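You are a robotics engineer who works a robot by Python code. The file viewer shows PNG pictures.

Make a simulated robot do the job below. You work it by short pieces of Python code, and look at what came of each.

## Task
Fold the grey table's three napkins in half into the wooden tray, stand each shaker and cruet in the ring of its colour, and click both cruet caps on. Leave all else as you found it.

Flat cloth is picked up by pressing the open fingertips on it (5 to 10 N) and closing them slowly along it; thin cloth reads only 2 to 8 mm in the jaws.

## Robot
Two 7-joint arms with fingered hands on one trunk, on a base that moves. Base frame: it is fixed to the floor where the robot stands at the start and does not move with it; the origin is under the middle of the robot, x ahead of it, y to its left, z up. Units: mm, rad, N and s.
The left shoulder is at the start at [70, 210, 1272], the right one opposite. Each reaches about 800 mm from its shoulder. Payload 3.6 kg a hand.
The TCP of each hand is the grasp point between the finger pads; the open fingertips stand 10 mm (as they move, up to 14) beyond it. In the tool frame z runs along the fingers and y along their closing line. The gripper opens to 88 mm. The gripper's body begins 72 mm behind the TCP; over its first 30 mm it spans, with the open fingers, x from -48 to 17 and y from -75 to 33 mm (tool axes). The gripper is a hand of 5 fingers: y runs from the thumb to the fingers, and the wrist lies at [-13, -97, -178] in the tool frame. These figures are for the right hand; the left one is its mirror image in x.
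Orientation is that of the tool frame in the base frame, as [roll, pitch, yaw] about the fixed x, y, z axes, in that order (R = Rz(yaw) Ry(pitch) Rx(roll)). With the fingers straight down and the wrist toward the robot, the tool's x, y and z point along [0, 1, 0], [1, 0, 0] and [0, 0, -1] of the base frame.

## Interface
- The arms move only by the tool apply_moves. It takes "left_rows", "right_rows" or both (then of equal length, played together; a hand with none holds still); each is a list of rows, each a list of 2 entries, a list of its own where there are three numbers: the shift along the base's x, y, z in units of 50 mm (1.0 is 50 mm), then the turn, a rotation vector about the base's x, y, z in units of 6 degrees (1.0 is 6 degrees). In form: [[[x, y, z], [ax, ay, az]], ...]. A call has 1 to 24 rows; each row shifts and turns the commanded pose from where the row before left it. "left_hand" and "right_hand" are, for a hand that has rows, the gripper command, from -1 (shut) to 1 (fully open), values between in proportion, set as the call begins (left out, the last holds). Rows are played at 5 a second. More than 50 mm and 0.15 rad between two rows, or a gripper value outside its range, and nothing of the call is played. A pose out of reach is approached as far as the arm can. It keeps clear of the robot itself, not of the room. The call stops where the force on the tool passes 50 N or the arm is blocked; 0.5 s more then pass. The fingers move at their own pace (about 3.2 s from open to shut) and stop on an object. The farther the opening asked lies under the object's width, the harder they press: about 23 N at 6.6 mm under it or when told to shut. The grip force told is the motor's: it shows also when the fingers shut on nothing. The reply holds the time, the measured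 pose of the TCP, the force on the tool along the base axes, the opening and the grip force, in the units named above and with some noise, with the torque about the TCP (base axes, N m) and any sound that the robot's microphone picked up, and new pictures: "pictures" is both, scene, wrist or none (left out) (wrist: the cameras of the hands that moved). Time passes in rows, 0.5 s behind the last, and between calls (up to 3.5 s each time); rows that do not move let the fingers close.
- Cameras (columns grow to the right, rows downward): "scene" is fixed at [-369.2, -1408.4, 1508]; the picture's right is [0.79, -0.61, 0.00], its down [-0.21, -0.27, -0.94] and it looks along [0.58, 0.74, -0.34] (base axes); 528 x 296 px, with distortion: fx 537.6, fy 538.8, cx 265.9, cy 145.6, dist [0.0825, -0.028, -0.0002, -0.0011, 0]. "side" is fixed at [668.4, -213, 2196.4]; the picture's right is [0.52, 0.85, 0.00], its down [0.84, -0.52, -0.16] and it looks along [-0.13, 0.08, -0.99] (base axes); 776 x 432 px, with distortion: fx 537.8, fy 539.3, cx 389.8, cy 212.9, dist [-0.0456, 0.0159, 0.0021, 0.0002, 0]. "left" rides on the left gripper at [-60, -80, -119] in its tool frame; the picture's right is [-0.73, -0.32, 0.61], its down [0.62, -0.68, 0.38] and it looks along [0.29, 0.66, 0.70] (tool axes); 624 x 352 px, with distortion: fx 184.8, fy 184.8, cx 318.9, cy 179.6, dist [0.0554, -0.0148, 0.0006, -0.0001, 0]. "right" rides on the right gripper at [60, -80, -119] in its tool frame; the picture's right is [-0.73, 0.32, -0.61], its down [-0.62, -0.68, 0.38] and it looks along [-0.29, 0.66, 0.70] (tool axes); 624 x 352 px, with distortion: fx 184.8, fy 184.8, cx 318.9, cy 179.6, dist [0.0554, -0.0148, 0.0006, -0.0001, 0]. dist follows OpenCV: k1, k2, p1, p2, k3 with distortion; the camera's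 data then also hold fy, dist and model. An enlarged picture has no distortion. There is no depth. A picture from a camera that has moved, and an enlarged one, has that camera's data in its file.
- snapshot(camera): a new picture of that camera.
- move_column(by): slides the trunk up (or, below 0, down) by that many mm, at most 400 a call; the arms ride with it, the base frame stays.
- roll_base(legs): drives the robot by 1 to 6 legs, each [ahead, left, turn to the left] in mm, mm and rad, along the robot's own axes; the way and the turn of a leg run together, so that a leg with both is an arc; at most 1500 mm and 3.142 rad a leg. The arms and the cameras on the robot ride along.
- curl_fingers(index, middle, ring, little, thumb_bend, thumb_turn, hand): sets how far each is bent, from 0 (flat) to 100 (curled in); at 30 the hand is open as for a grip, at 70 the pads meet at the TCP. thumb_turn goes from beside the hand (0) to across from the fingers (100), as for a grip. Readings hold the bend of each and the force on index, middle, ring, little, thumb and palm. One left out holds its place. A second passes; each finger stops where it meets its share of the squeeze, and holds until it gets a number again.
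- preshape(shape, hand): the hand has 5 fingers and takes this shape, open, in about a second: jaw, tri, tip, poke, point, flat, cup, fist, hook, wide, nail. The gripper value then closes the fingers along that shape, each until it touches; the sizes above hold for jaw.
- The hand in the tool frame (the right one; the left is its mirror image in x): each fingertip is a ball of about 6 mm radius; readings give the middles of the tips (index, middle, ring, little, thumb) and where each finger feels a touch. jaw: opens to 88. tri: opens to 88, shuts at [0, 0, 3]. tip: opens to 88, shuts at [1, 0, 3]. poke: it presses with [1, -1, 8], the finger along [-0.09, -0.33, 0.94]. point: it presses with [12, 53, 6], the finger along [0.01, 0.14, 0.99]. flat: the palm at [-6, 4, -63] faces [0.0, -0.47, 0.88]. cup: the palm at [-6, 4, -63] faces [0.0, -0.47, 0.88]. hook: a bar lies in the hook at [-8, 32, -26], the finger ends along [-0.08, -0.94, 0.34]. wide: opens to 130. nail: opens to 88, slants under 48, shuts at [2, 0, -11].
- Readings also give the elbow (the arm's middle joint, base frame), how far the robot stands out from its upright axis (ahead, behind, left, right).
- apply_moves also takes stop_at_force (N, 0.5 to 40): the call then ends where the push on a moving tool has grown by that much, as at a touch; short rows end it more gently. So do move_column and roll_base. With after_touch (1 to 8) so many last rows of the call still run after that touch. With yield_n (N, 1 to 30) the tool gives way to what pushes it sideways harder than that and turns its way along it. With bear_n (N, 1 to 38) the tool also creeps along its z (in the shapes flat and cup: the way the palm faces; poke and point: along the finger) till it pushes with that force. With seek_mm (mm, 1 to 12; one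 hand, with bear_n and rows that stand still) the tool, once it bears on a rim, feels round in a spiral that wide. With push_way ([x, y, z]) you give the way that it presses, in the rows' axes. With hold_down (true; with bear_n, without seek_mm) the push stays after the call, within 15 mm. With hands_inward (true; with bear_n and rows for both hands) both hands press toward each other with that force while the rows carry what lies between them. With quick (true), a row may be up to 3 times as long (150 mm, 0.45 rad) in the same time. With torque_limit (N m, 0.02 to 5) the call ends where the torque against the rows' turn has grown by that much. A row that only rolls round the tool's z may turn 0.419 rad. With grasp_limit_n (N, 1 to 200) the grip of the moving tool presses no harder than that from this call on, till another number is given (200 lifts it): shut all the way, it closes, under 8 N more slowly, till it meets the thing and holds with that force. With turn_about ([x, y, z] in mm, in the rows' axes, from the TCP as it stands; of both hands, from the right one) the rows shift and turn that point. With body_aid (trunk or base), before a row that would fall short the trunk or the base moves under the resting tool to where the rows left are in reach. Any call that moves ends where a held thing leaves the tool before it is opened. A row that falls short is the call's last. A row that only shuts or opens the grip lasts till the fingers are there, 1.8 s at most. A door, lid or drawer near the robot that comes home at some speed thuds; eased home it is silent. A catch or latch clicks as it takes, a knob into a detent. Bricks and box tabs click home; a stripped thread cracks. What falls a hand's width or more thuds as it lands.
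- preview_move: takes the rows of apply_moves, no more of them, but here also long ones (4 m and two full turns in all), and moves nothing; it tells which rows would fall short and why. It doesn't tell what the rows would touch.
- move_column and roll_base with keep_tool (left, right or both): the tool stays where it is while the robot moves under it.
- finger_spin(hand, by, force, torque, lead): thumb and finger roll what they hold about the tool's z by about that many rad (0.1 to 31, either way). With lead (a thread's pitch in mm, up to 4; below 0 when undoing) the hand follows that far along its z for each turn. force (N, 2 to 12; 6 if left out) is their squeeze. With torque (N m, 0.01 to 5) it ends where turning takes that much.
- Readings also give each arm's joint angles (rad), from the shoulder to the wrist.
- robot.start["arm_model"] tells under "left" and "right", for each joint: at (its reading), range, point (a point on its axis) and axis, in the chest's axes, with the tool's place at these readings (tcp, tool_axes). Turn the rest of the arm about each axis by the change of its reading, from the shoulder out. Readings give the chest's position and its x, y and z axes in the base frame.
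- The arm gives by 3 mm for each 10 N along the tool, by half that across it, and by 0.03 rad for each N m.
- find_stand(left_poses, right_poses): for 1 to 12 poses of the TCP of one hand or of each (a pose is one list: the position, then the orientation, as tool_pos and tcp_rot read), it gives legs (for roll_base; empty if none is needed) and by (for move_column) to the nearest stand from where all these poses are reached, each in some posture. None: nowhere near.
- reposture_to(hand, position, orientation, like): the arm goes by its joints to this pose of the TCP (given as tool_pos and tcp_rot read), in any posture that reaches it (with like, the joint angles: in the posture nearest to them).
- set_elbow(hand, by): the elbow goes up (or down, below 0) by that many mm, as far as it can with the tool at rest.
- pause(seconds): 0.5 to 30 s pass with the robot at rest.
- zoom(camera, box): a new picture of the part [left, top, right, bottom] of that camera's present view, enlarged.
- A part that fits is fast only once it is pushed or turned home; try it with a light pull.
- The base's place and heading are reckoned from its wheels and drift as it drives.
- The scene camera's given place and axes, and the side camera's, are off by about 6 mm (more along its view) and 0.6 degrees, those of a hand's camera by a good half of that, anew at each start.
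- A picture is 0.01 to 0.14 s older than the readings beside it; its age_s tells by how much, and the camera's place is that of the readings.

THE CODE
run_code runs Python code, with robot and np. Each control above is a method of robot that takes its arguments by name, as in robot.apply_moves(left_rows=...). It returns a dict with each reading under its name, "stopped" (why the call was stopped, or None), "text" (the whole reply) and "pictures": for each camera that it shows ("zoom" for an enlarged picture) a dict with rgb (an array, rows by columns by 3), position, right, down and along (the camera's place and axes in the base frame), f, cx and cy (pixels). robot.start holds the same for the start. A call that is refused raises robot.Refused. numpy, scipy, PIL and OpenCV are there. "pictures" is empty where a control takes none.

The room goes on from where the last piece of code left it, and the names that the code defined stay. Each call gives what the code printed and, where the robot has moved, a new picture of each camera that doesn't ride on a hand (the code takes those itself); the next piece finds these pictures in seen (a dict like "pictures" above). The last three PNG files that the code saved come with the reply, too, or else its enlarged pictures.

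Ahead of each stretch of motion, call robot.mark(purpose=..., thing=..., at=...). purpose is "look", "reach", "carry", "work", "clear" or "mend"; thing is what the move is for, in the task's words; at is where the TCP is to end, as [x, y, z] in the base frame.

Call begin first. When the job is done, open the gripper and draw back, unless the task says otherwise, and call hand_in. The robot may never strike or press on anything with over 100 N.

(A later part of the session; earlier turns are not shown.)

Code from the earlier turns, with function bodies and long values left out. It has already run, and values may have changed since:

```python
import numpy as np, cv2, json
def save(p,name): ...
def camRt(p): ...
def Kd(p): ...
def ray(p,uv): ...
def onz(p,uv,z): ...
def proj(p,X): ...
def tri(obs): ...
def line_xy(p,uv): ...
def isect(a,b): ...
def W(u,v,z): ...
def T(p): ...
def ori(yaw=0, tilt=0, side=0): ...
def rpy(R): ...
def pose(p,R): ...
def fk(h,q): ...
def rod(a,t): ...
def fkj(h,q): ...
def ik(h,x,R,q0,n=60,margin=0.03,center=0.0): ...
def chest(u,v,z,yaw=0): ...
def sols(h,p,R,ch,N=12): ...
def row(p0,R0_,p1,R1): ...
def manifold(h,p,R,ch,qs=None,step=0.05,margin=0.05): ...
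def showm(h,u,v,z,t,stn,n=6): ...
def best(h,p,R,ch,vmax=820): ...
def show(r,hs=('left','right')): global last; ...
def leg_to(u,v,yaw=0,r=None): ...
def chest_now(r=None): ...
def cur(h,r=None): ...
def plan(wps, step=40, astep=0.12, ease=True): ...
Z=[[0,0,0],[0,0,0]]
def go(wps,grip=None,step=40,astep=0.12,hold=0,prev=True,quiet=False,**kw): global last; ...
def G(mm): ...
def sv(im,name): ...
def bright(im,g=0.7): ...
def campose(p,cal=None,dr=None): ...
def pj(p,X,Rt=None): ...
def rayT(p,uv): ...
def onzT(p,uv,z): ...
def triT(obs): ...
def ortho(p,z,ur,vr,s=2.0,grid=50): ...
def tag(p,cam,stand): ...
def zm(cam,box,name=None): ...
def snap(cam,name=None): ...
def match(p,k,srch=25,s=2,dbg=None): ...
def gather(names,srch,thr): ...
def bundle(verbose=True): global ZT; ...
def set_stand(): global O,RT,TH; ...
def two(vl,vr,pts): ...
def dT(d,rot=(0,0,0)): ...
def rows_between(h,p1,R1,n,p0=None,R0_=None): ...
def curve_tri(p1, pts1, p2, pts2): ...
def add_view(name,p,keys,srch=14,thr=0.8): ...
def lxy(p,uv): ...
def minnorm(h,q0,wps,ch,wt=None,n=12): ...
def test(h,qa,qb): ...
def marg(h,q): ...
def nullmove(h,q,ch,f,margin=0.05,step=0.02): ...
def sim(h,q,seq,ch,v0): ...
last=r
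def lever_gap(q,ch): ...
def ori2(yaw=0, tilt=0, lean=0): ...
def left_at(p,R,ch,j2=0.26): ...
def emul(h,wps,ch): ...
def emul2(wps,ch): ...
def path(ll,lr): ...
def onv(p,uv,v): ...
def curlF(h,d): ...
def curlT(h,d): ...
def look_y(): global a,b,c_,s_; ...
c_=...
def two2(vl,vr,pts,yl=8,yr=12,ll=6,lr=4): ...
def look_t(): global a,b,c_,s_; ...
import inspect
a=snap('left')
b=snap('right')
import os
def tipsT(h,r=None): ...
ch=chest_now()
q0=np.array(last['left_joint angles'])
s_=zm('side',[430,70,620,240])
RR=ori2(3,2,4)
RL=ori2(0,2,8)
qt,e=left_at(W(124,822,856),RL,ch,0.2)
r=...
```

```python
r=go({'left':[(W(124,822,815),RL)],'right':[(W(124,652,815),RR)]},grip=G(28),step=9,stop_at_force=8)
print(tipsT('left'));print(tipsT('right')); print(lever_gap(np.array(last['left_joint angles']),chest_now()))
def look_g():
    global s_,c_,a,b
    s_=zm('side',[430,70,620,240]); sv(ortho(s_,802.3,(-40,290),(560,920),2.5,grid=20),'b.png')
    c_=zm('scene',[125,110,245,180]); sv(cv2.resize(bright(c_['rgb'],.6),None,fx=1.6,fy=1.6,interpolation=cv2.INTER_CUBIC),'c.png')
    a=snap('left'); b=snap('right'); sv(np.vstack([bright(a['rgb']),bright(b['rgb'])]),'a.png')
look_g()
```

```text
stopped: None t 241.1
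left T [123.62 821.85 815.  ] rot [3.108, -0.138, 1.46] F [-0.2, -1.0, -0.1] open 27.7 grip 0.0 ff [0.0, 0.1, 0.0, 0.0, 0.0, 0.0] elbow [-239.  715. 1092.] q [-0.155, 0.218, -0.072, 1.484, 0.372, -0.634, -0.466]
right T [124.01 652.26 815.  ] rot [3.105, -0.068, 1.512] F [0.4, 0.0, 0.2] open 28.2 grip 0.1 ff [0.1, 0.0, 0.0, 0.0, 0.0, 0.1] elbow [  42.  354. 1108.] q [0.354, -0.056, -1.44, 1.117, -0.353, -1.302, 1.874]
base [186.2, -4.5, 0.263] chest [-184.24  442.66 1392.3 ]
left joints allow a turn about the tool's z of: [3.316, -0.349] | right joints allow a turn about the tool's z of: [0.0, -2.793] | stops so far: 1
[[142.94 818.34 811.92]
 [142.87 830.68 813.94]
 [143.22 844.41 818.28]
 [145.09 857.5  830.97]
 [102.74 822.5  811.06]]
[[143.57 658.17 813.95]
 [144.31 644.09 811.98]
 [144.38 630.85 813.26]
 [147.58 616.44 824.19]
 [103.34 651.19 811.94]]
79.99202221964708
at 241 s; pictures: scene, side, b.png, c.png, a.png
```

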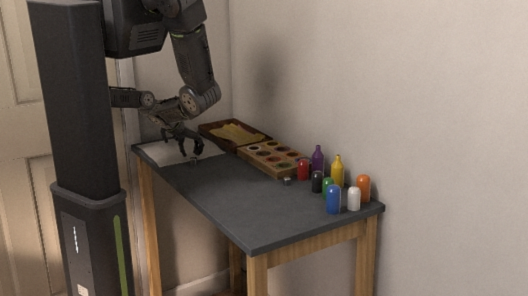

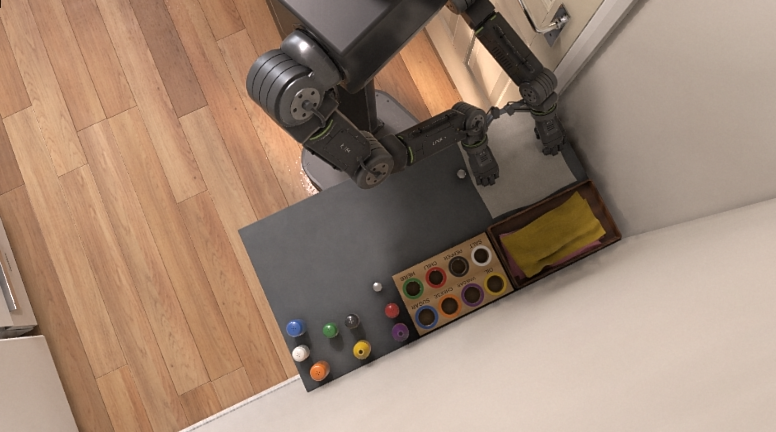

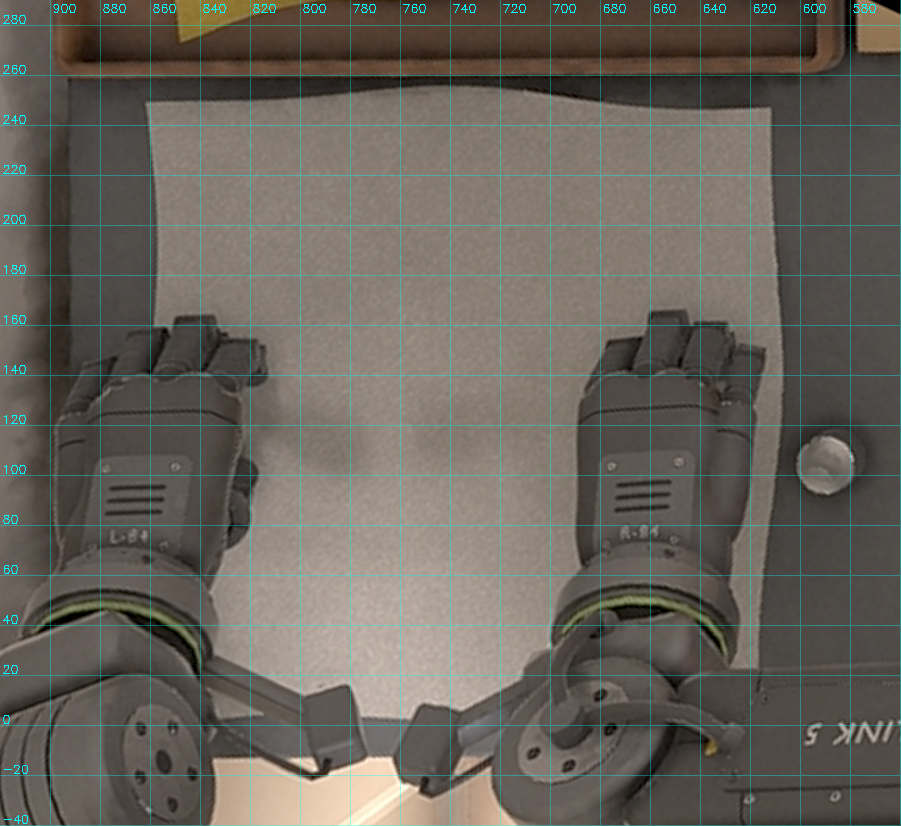

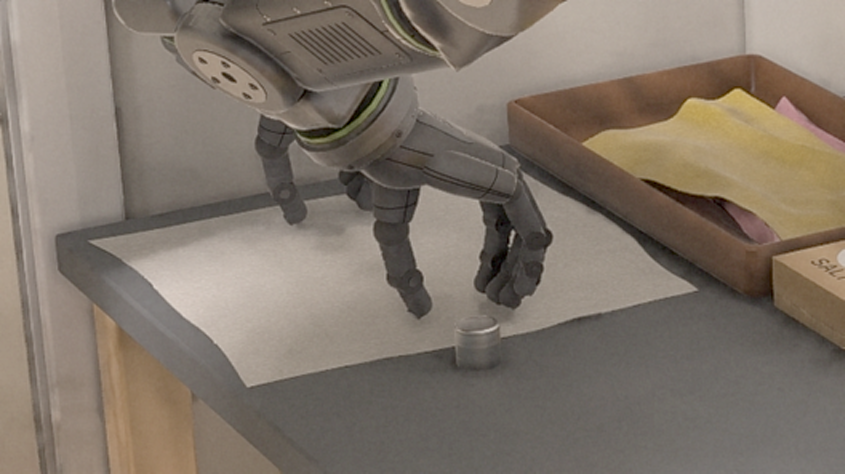

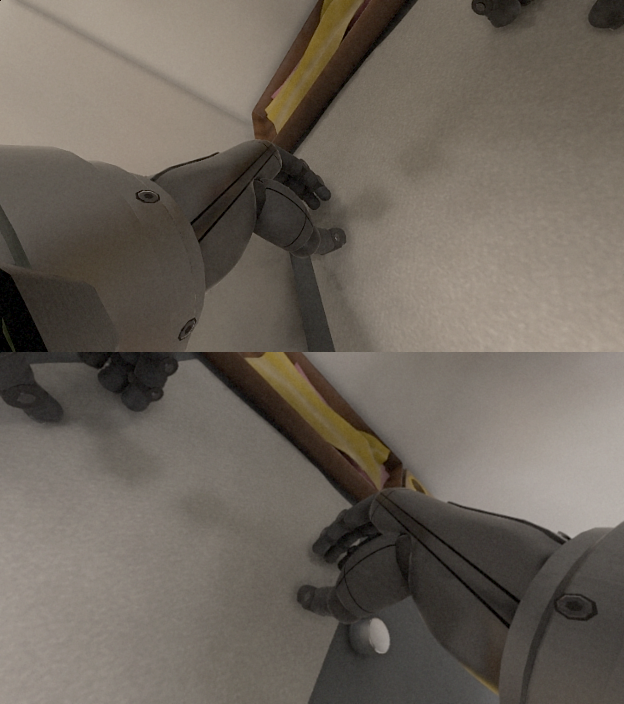

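```python
robot.mark(purpose='reach',thing='grey napkin',at=list(map(float,W(127,822,811))))
RL=ori2(0,1,7.5)
r=go({'left':[(W(127.5,822,812),RL)],'right':[(W(124.3,652,812),RR)]},step=4,quiet=True)
r=robot.apply_moves(left_rows=[Z]*4,right_rows=[Z]*4,bear_n=4); show(r)
print(tipsT('left'));print(tipsT('right'))
```

```text
stopped: None t 242.8
left T [127.69 821.52 811.1 ] rot [3.12, -0.134, 1.458] F [-0.9, -1.3, 4.8] open 27.9 grip 0.1 ff [0.1, 0.0, 0.0, 0.1, 2.2, 0.0] elbow [-231.  716. 1091.] q [-0.131, 0.211, -0.079, 1.45, 0.367, -0.641, -0.464]
right T [124.33 652.1  810.8 ] rot [3.105, -0.07, 1.514] F [0.1, -0.6, 5.3] open 28.4 grip 0.0 ff [0.0, 0.0, 0.1, 0.0, 0.0, 0.0] elbow [  40.  357. 1109.] q [0.354, -0.065, -1.438, 1.089, -0.356, -1.283, 1.881]
base [186.2, -4.5, 0.263] chest [-185.05  441.76 1392.5 ]
left joints allow a turn about the tool's z of: [3.142, -0.349] | right joints allow a turn about the tool's z of: [0.0, -2.793] | stops so far: 1
[[146.96 817.99 807.81]
 [146.92 830.33 809.77]
 [147.33 844.09 814.06]
 [149.36 857.22 826.67]
 [106.94 821.74 808.26]]
[[143.88 658.05 809.76]
 [144.65 643.97 807.76]
 [144.75 630.73 809.02]
 [147.97 616.3  819.92]
 [104.1  651.46 808.59]]
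at 243 s; pictures: scene, side
```

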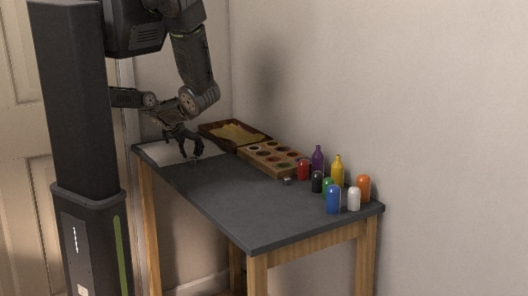

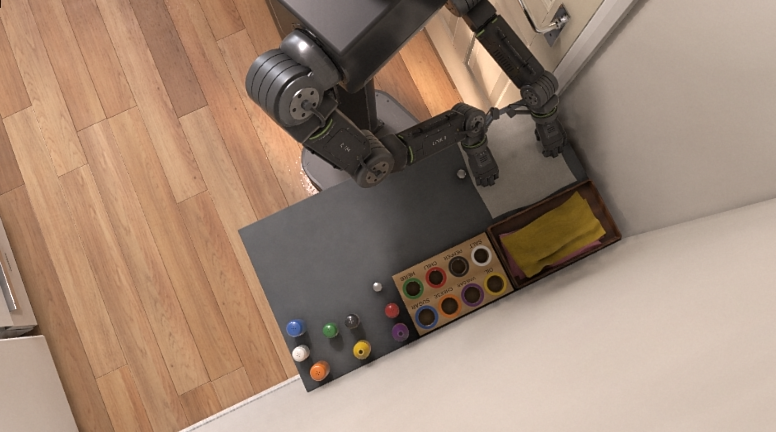

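```python
robot.mark(purpose='work',thing='grey napkin',at=list(map(float,W(127,822,812))))
rows=[Z,dT([0,0,0.2]),dT([0,0,0.2]),dT([0,0,0.2]),dT([0,0,0.2]),Z,Z,Z]
r=robot.apply_moves(left_rows=rows,right_rows=rows,left_hand=-1,right_hand=-1); show(r)
print(tipsT('left'));print(tipsT('right')); look_g()
```

```text
stopped: stopped in row 1 (right hand): the held thing left the tool; the commanded pose is now the measured one t 245.2
left T [127.68 821.62 809.8 ] rot [3.12, -0.134, 1.458] F [0.1, -1.4, 1.0] open 0.0 grip 22.8 ff [0.0, 0.0, 0.0, 0.1, 0.0, 0.0] elbow [-231.  716. 1091.] q [-0.131, 0.213, -0.079, 1.449, 0.368, -0.635, -0.466]
right T [124.44 652.01 809.7 ] rot [3.105, -0.068, 1.512] F [-0.1, -0.8, 0.8] open 0.0 grip 22.9 ff [0.0, 0.0, 0.1, 0.1, 0.0, 0.0] elbow [  40.  357. 1108.] q [0.353, -0.065, -1.44, 1.086, -0.358, -1.283, 1.883]
base [186.2, -4.5, 0.263] chest [-184.31  442.35 1392.3 ]
left joints allow a turn about the tool's z of: [3.142, -0.349] | right joints allow a turn about the tool's z of: [0.0, -2.793] | stops so far: 1 | stopped in row 1 (right hand): the held thing left the tool; the commanded pose is now the measured one
[[134.03 818.56 807.2 ]
 [118.65 829.93 810.83]
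 [125.94 844.63 811.25]
 [128.07 855.64 823.88]
 [140.6  824.31 813.37]]
[[124.75 657.43 807.08]
 [122.26 644.46 806.79]
 [124.69 628.67 807.67]
 [126.3  616.57 817.21]
 [121.21 650.84 809.51]]
at 247 s; pictures: scene, side, b.png, c.png, a.png
```

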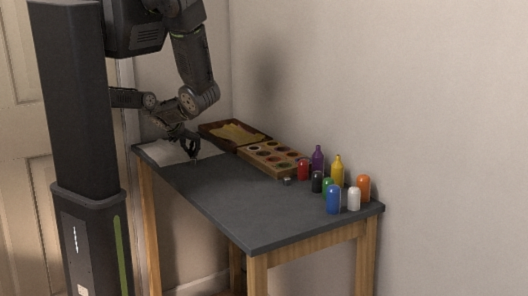

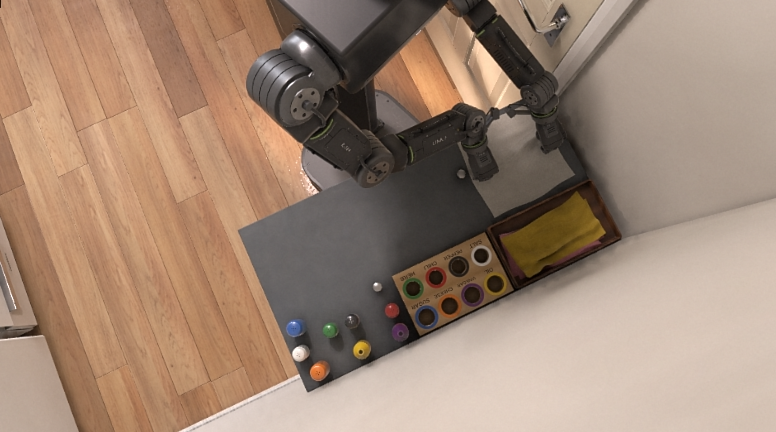

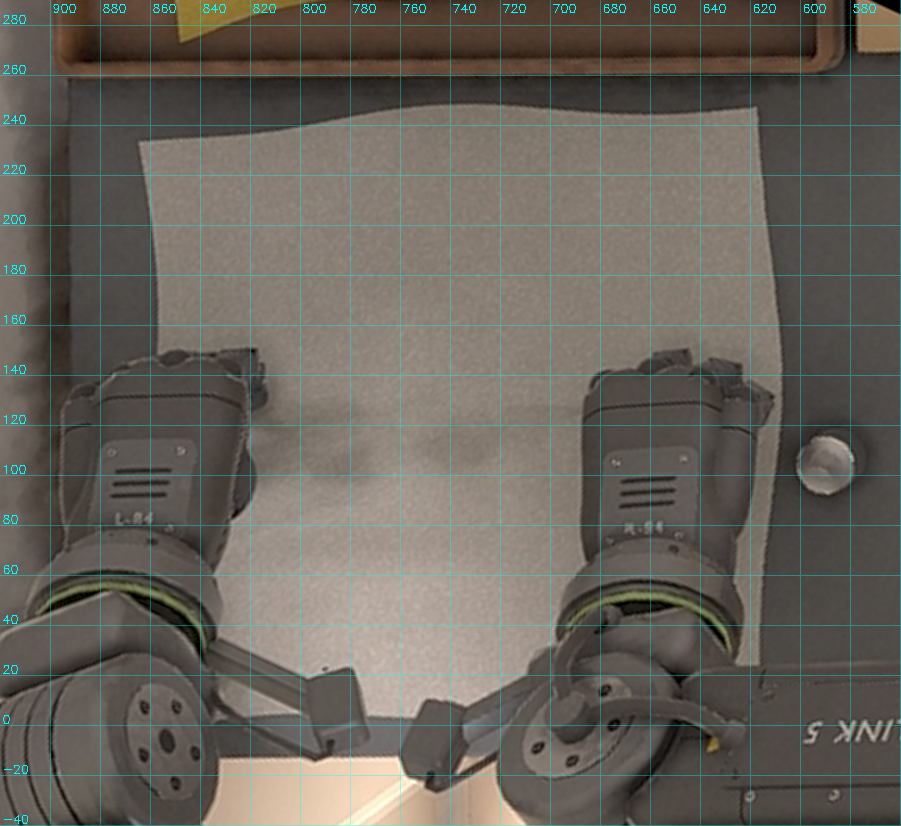

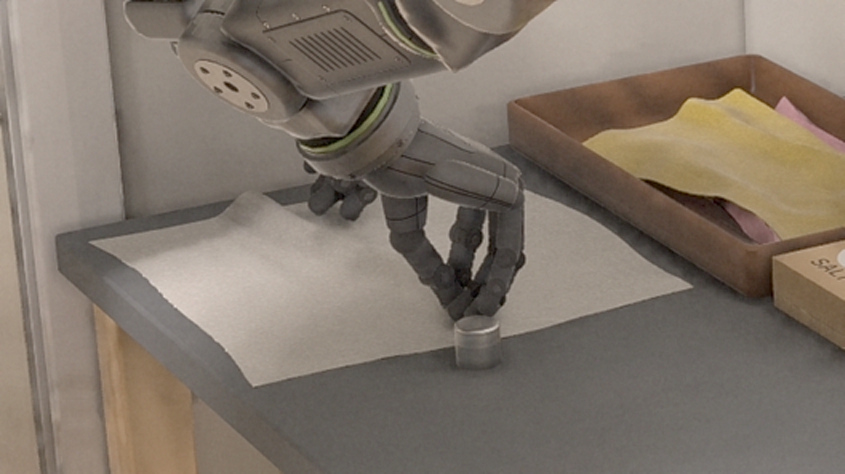

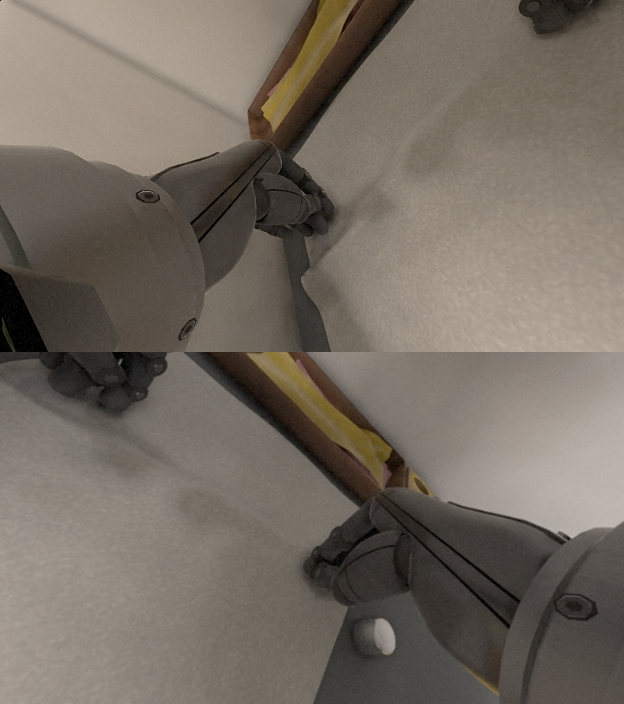

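```python
import linecache
fn=inspect.getsourcefile(go) or go.__code__.co_filename; print(fn, go.__code__.co_filename)
ks=[k for k in linecache.cache if k.startswith(go.__code__.co_filename[:5])]
print(len(ks))
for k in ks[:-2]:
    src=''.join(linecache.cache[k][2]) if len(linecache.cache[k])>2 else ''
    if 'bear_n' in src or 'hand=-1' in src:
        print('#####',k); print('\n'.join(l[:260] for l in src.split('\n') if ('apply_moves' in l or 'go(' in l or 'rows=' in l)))
```

```text
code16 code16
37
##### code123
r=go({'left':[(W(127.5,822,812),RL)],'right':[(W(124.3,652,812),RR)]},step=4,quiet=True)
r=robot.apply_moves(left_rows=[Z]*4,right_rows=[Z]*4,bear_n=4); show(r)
at 247 s; pictures: none, as the robot has not moved
```

```python
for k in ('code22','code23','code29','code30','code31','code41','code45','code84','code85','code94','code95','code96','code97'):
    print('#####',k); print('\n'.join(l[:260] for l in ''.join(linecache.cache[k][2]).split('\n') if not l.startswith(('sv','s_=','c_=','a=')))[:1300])
print(os.listdir('pics')[-80:] if os.path.isdir('pics') else '')
```

```text
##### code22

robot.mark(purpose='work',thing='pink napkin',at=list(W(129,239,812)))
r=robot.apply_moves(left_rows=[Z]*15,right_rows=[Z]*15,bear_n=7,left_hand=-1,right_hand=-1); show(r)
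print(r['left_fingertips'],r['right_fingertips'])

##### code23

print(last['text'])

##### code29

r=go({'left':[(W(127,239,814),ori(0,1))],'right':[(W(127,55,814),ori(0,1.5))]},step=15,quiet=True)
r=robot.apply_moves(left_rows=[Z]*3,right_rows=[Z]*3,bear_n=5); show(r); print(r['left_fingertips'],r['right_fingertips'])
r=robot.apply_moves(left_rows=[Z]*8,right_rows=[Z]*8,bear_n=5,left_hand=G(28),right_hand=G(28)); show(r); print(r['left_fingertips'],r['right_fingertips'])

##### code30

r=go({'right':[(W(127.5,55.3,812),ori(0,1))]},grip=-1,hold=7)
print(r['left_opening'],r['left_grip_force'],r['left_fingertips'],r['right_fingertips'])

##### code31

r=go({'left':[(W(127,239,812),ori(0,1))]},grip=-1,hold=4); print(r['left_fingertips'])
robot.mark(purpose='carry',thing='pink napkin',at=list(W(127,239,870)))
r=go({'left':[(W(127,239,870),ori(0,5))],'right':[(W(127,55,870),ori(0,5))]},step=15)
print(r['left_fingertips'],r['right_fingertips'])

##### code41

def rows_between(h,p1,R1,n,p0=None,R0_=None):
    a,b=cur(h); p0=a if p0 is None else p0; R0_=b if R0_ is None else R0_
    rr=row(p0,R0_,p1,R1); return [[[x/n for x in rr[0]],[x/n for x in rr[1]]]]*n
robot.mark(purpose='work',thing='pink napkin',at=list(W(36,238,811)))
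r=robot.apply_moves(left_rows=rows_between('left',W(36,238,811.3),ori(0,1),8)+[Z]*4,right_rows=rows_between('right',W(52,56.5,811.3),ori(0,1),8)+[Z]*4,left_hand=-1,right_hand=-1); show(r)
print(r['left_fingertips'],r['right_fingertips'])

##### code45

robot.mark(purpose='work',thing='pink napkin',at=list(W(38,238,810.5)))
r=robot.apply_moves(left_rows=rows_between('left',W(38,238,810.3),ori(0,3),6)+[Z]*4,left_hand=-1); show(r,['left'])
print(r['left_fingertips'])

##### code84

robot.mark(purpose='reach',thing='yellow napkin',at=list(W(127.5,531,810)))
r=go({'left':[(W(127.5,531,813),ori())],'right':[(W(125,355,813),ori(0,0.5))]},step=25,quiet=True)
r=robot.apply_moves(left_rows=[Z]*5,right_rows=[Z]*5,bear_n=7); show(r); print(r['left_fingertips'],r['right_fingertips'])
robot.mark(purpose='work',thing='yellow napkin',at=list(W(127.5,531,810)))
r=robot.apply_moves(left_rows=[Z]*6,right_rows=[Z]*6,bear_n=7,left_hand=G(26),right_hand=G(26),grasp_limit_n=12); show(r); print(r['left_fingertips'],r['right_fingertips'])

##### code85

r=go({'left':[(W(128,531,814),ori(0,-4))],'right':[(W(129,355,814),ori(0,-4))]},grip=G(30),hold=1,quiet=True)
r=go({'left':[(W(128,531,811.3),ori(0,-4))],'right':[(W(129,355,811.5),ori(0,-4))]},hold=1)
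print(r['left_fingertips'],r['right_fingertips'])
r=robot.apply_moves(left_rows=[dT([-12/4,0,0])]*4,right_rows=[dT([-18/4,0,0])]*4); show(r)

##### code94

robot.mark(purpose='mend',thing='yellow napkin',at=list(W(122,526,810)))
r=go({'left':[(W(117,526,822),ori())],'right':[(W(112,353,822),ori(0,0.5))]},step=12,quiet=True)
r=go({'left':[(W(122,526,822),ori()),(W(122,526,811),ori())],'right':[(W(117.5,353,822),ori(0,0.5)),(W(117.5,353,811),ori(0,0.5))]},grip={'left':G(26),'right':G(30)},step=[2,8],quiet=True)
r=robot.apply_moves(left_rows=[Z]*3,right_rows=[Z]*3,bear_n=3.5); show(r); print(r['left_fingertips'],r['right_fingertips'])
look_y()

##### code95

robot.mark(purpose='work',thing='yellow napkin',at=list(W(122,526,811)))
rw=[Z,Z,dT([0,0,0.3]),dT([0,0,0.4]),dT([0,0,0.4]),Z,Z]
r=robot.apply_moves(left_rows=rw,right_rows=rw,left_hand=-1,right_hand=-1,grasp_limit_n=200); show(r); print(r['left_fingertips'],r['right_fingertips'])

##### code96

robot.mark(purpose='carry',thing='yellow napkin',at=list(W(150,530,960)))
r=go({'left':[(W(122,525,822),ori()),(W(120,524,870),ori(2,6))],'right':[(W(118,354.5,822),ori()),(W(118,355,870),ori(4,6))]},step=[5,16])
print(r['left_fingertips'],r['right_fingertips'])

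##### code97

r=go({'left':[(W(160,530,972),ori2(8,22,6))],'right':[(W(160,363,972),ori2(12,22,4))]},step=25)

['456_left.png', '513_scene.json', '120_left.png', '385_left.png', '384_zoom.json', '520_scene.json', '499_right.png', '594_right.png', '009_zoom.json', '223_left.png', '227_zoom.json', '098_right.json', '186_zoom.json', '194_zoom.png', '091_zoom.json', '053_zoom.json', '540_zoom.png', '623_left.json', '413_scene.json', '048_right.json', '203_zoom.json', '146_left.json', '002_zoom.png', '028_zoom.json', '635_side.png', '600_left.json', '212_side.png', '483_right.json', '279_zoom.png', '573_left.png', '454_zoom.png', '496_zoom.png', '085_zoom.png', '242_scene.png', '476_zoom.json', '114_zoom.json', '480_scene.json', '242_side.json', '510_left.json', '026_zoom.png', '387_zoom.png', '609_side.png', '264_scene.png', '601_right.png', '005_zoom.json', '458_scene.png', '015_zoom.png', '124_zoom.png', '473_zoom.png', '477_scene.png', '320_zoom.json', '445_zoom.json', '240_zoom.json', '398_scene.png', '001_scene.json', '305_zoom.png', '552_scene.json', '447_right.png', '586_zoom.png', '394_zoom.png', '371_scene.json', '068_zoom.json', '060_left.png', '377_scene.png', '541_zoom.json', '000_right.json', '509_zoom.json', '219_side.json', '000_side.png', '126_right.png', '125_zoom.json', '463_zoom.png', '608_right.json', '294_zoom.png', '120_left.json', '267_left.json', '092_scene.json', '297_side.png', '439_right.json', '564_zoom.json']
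at 247 s; pictures: none, as the robot has not moved
```

```python
z1_=zm('scene',[135,128,185,156]); sv(cv2.resize(bright(z1_['rgb'],.7),None,fx=2,fy=2,interpolation=cv2.INTER_CUBIC),'c.png')
z3_=zm('left',[250,200,370,352]); im=z3_['rgb'].astype(float); im=np.clip((im-40)*2.0,0,255).astype(np.uint8); sv(cv2.resize(im,None,fx=1.6,fy=1.6,interpolation=cv2.INTER_CUBIC),'a.png'); print(z3_['rgb'].shape,z1_['rgb'].shape)
```

```text
(350, 624, 3) (296, 528, 3)
at 249 s; pictures: c.png, a.png
```

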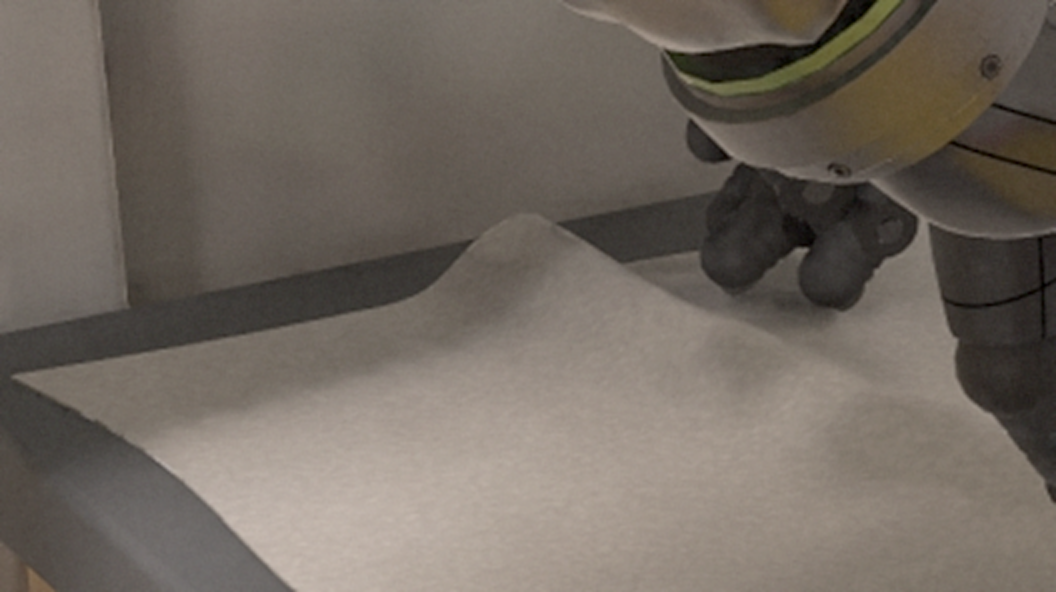

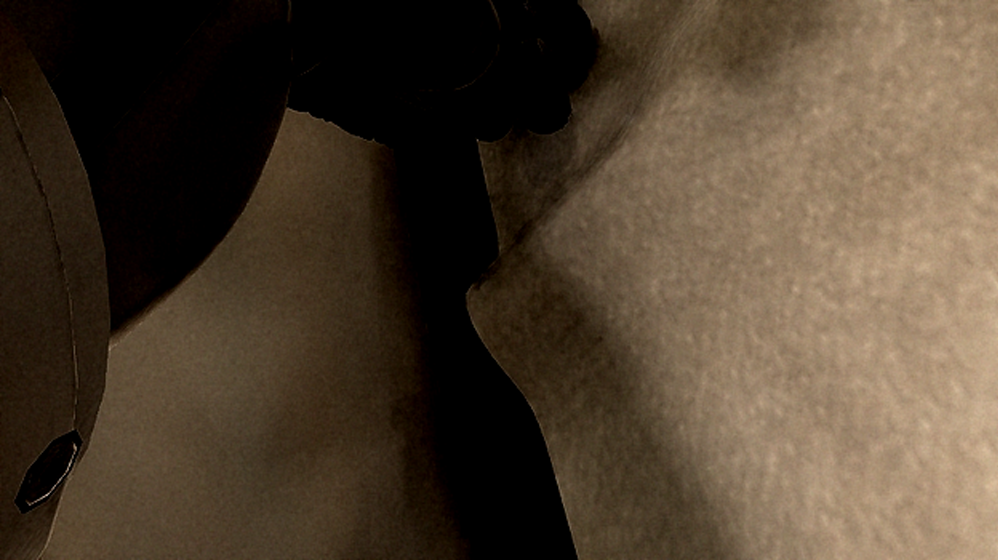

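```python
print('apex',triT([(z1_,(261,106.5)),(z3_,(467/1.6,293/1.6))]))
print('near foot',triT([(z1_,(205,150)),(z3_,(537/1.6,415/1.6))]), onzT(z1_,(205,150),802.3))
print('far foot',onzT(z3_,(498/1.6,250/1.6),802.3))
print('corner',onzT(z1_,(6,188),802.3))
```

```text
apex (array([ 93.72, 861.16, 814.7 ]), array([0.8, 0.8]))
near foot (array([ 71.73, 864.  , 801.28]), array([0.21, 0.21])) [ 70.63 861.43 802.3 ]
far foot [104.03 861.35 802.3 ]
corner [ -2.93 862.83 802.3 ]
at 249 s; pictures: none, as the robot has not moved
```

```python
robot.mark(purpose='mend',thing='grey napkin',at=list(map(float,W(122,822,811))))
r=go({'left':[(W(126,822,825),RL)],'right':[(W(124,652,819),RR)]},step=15,quiet=True)
r=go({'left':[(W(122,822,825),RL)],'right':[(W(123.3,652,819),RR)]},grip=G(46),step=1,hold=2,quiet=True)
print(tipsT('left'));print(tipsT('right')); print(last['left_opening'],last['right_opening'])
look_g()
```

```text
[[151.39 817.34 820.83]
 [152.73 831.28 823.83]
 [152.95 844.45 828.12]
 [153.36 856.07 839.78]
 [ 93.17 822.03 821.44]]
[[151.49 658.78 817.52]
 [152.03 643.68 816.98]
 [153.84 629.5  818.85]
 [155.43 616.55 827.63]
 [ 92.14 650.75 816.42]]
46.2 45.5
at 253 s; pictures: scene, side, b.png, c.png, a.png
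```

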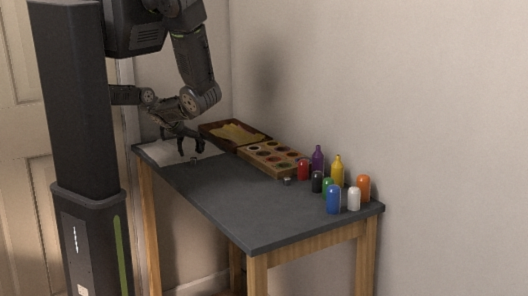

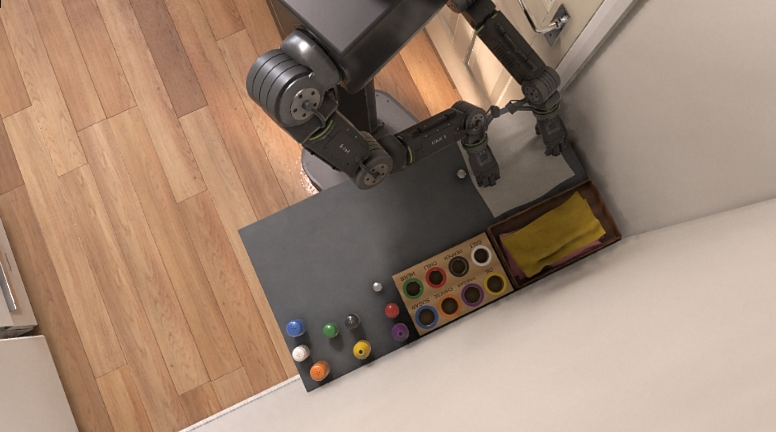

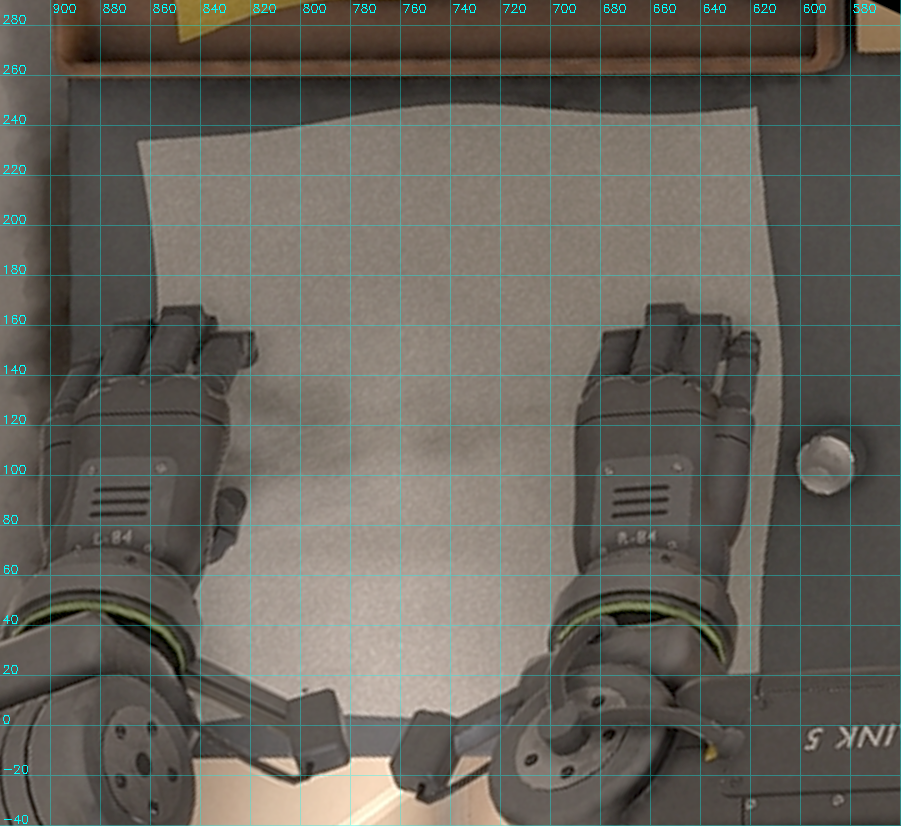

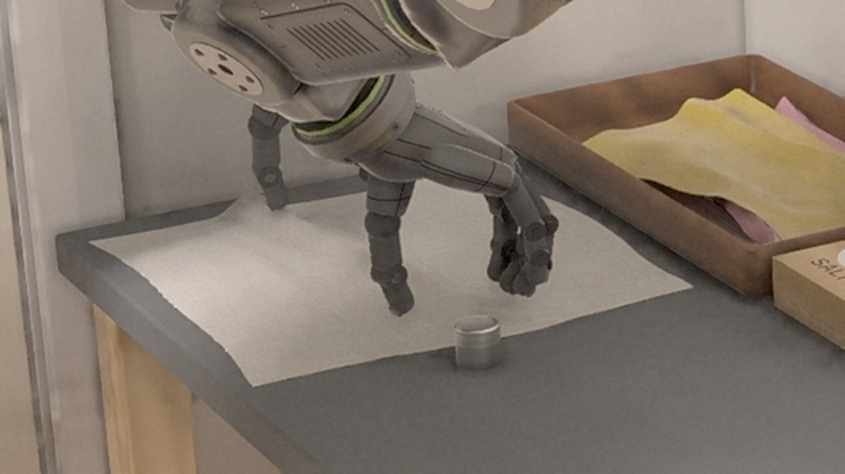

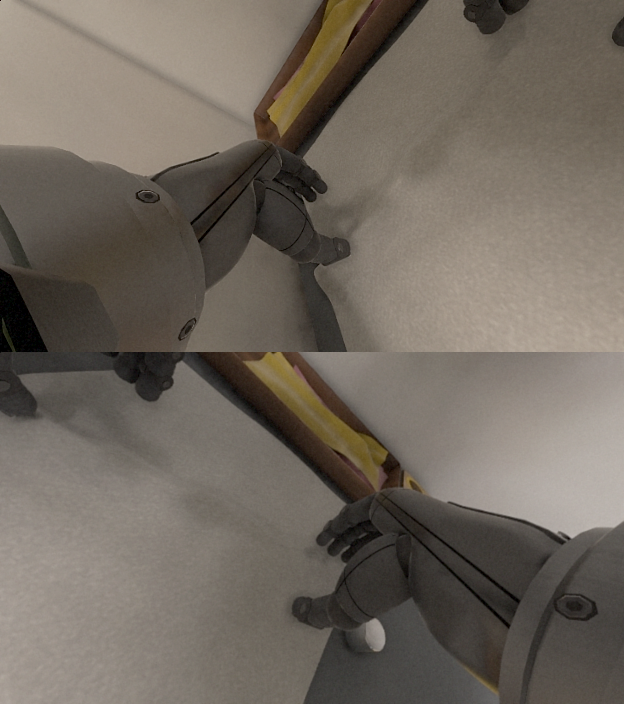

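```python
RL=ori2(0,1,5.5); RR=ori2(3,1.5,3)
r=go({'left':[(W(122,822,812),RL)],'right':[(W(123.8,652,812),RR)]},step=4,quiet=True)
r=robot.apply_moves(left_rows=[Z]*5,right_rows=[Z]*5,bear_n=7); show(r)
print(tipsT('left'));print(tipsT('right'))
look_g()
```

```text
stopped: None t 256.1
left T [121.82 821.74 810.4 ] rot [3.128, -0.096, 1.457] F [0.0, -0.8, 6.2] open 45.5 grip 0.1 ff [0.1, 0.1, 0.0, 0.0, 2.4, 0.0] elbow [-235.  723. 1093.] q [-0.134, 0.241, -0.086, 1.45, 0.435, -0.653, -0.471]
right T [124.15 652.78 810.8 ] rot [3.126, -0.061, 1.505] F [0.8, -1.1, 8.7] open 46.6 grip 0.1 ff [0.0, 0.0, 0.0, 0.0, 0.0, 0.0] elbow [  40.  359. 1109.] q [0.353, -0.072, -1.419, 1.084, -0.339, -1.283, 1.859]
base [186.2, -4.5, 0.263] chest [-185.41  441.42 1392.4 ]
left joints allow a turn about the tool's z of: [3.142, -0.524] | right joints allow a turn about the tool's z of: [0.0, -2.793] | stops so far: 1
[[150.56 816.88 808.31]
 [151.64 831.09 808.89]
 [151.88 844.38 812.78]
 [152.32 856.35 824.09]
 [ 91.96 822.95 807.7 ]]
[[153.   659.48 808.57]
 [153.79 645.85 807.34]
 [155.21 630.2  810.1 ]
 [156.91 617.31 818.94]
 [ 93.45 650.95 807.5 ]]
at 256 s; pictures: scene, side, b.png, c.png, a.png
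```

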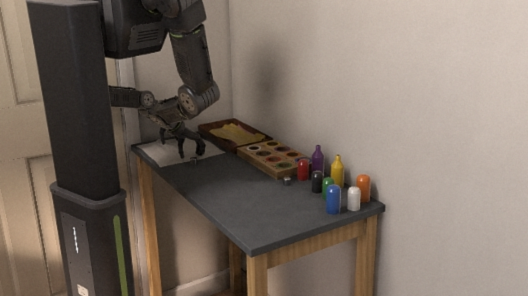

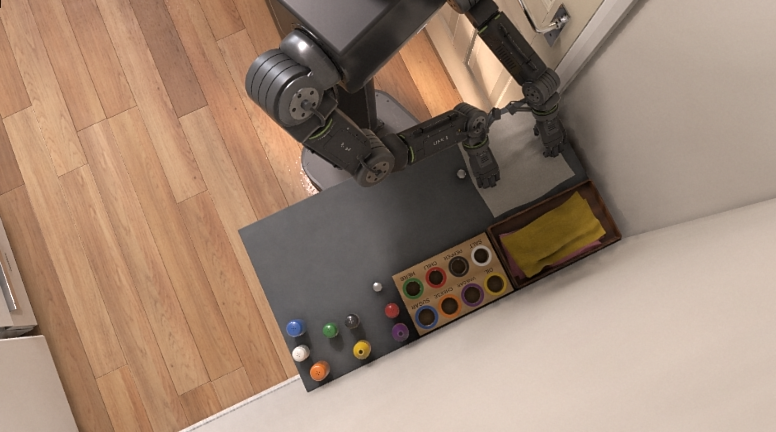

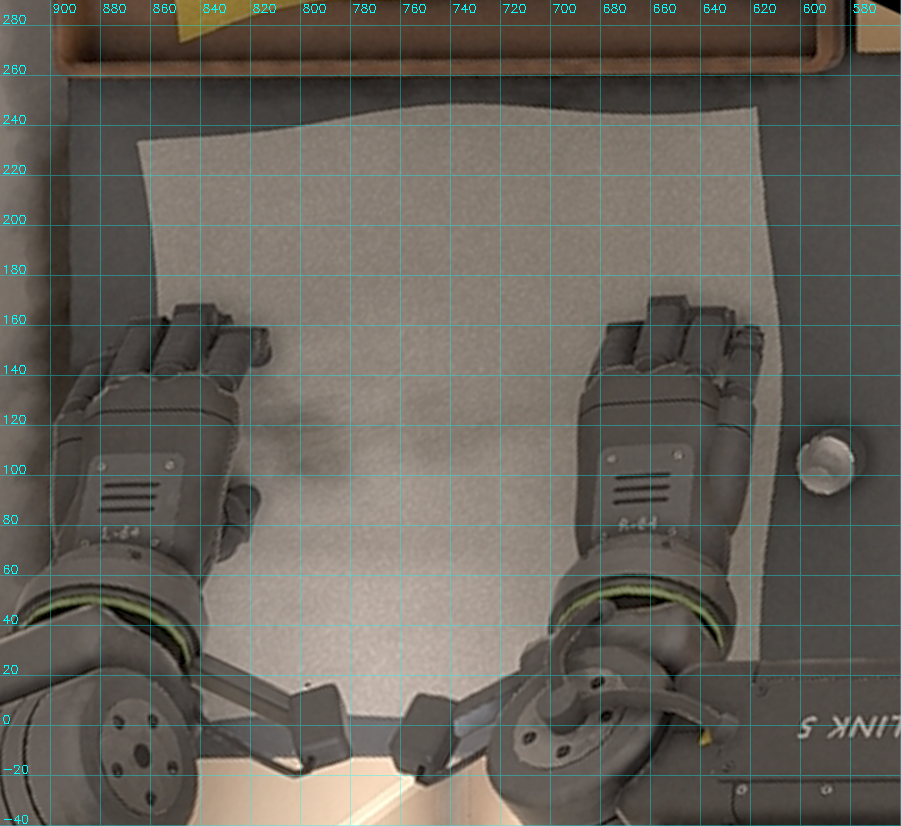

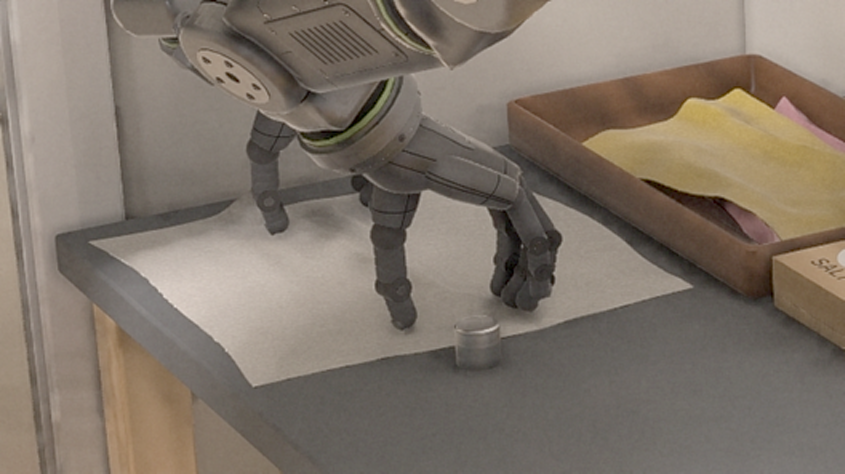

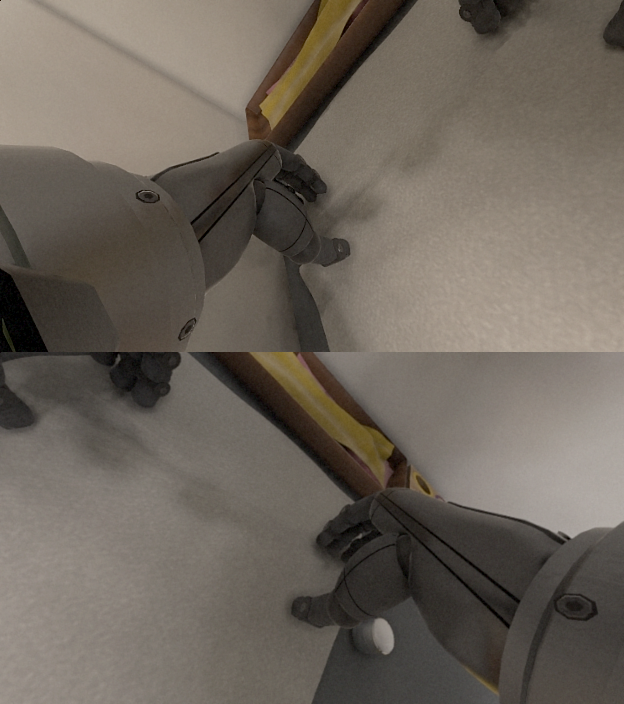

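```python
robot.mark(purpose='work',thing='grey napkin',at=list(map(float,W(122,822,810))))
r=robot.apply_moves(left_rows=[Z]*5,right_rows=[Z]*5,bear_n=6,left_hand=G(24),right_hand=G(24)); show(r)
print(tipsT('left'));print(tipsT('right'))
look_g()
```

```text
stopped: None t 258.6
left T [122.47 822.22 809.9 ] rot [3.119, -0.096, 1.458] F [0.7, 0.4, 6.9] open 14.3 grip 0.3 ff [1.3, 0.0, 0.0, 0.1, 0.0, 0.0] elbow [-235.  724. 1093.] q [-0.134, 0.243, -0.087, 1.445, 0.443, -0.641, -0.476]
right T [124.62 652.23 809.1 ] rot [3.115, -0.058, 1.506] F [0.7, -1.4, 7.6] open 14.3 grip 0.1 ff [0.1, 0.0, 0.0, 0.0, 0.1, 0.0] elbow [  39.  360. 1109.] q [0.351, -0.077, -1.422, 1.072, -0.351, -1.281, 1.866]
base [186.2, -4.5, 0.263] chest [-185.22  441.54 1392.4 ]
left joints allow a turn about the tool's z of: [2.967, -0.524] | right joints allow a turn about the tool's z of: [0.0, -2.793] | stops so far: 1
[[132.74 817.4  807.05]
 [134.62 831.83 807.58]
 [130.62 845.3  811.5 ]
 [131.43 856.87 823.89]
 [112.3  822.31 808.68]]
[[133.94 657.25 806.91]
 [136.31 643.6  807.36]
 [135.39 629.48 807.9 ]
 [135.02 617.9  817.03]
 [116.38 651.71 807.47]]
at 259 s; pictures: scene, side, b.png, c.png, a.png
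```

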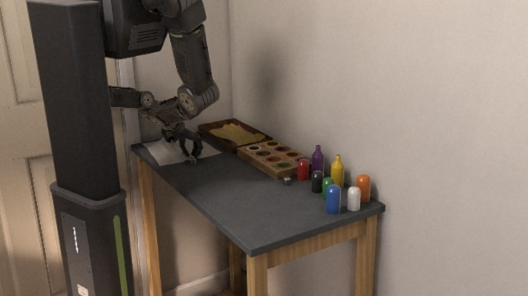

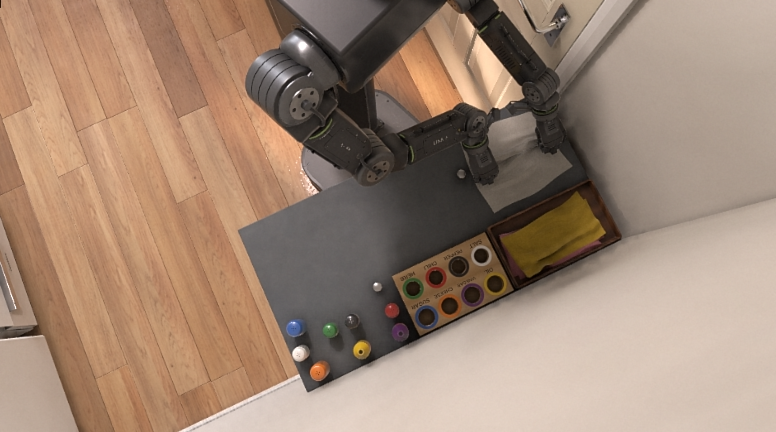

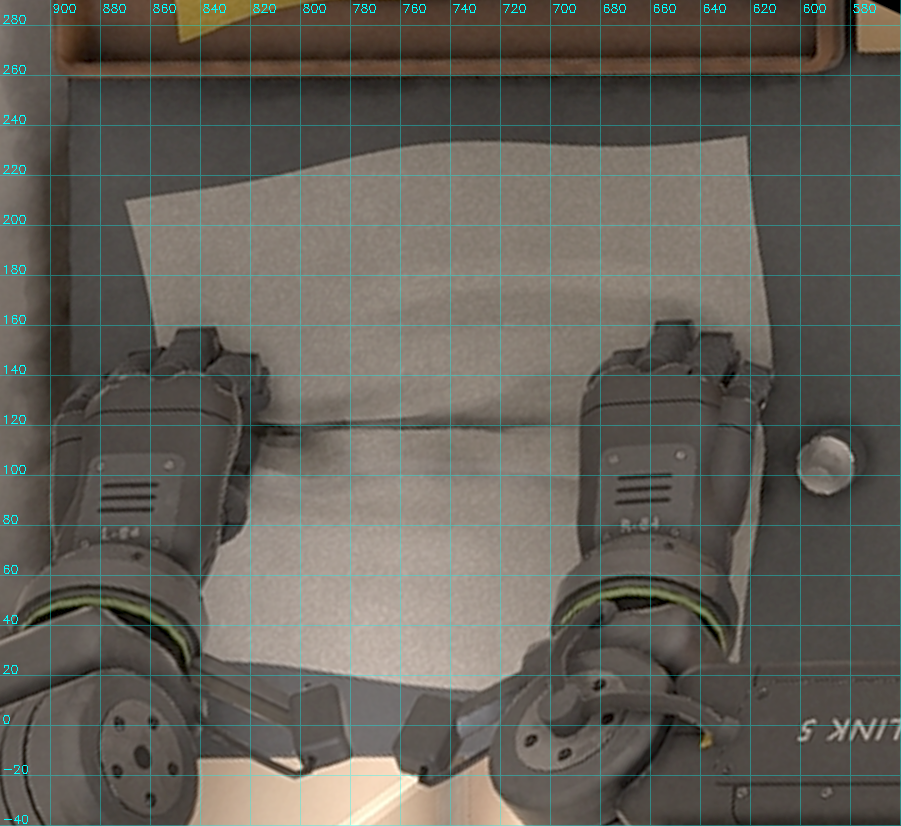

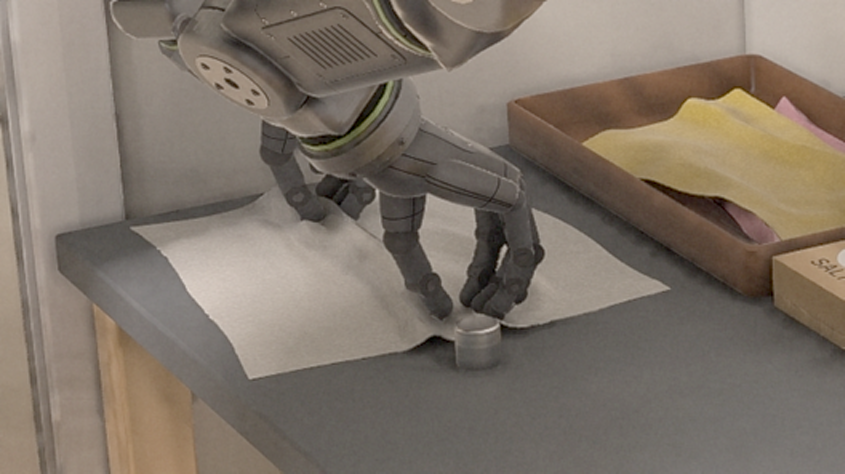

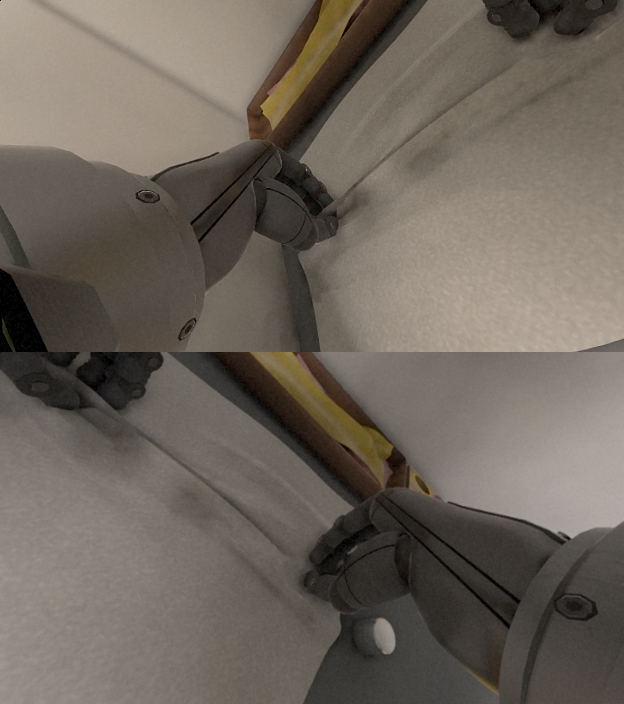

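```python
def con(im,lo=2,hi=99.5):
    im=im.astype(float); l,h=np.percentile(im,[lo,hi]); return np.clip((im-l)/(h-l)*255,0,255).astype(np.uint8)
z1_=zm('scene',[170,140,220,168]); sv(cv2.resize(con(z1_['rgb']),None,fx=2,fy=2,interpolation=cv2.INTER_CUBIC),'c.png')
z2_=zm('right',[200,160,380,300]); sv(cv2.resize(con(z2_['rgb']),None,fx=1.8,fy=1.8,interpolation=cv2.INTER_CUBIC),'a.png')
z3_=zm('left',[300,0,624,240]); sv(cv2.resize(con(z3_['rgb']),None,fx=1.8,fy=1.8,interpolation=cv2.INTER_CUBIC),'b.png')
```

```text
at 259 s; pictures: c.png, a.png, b.png
```

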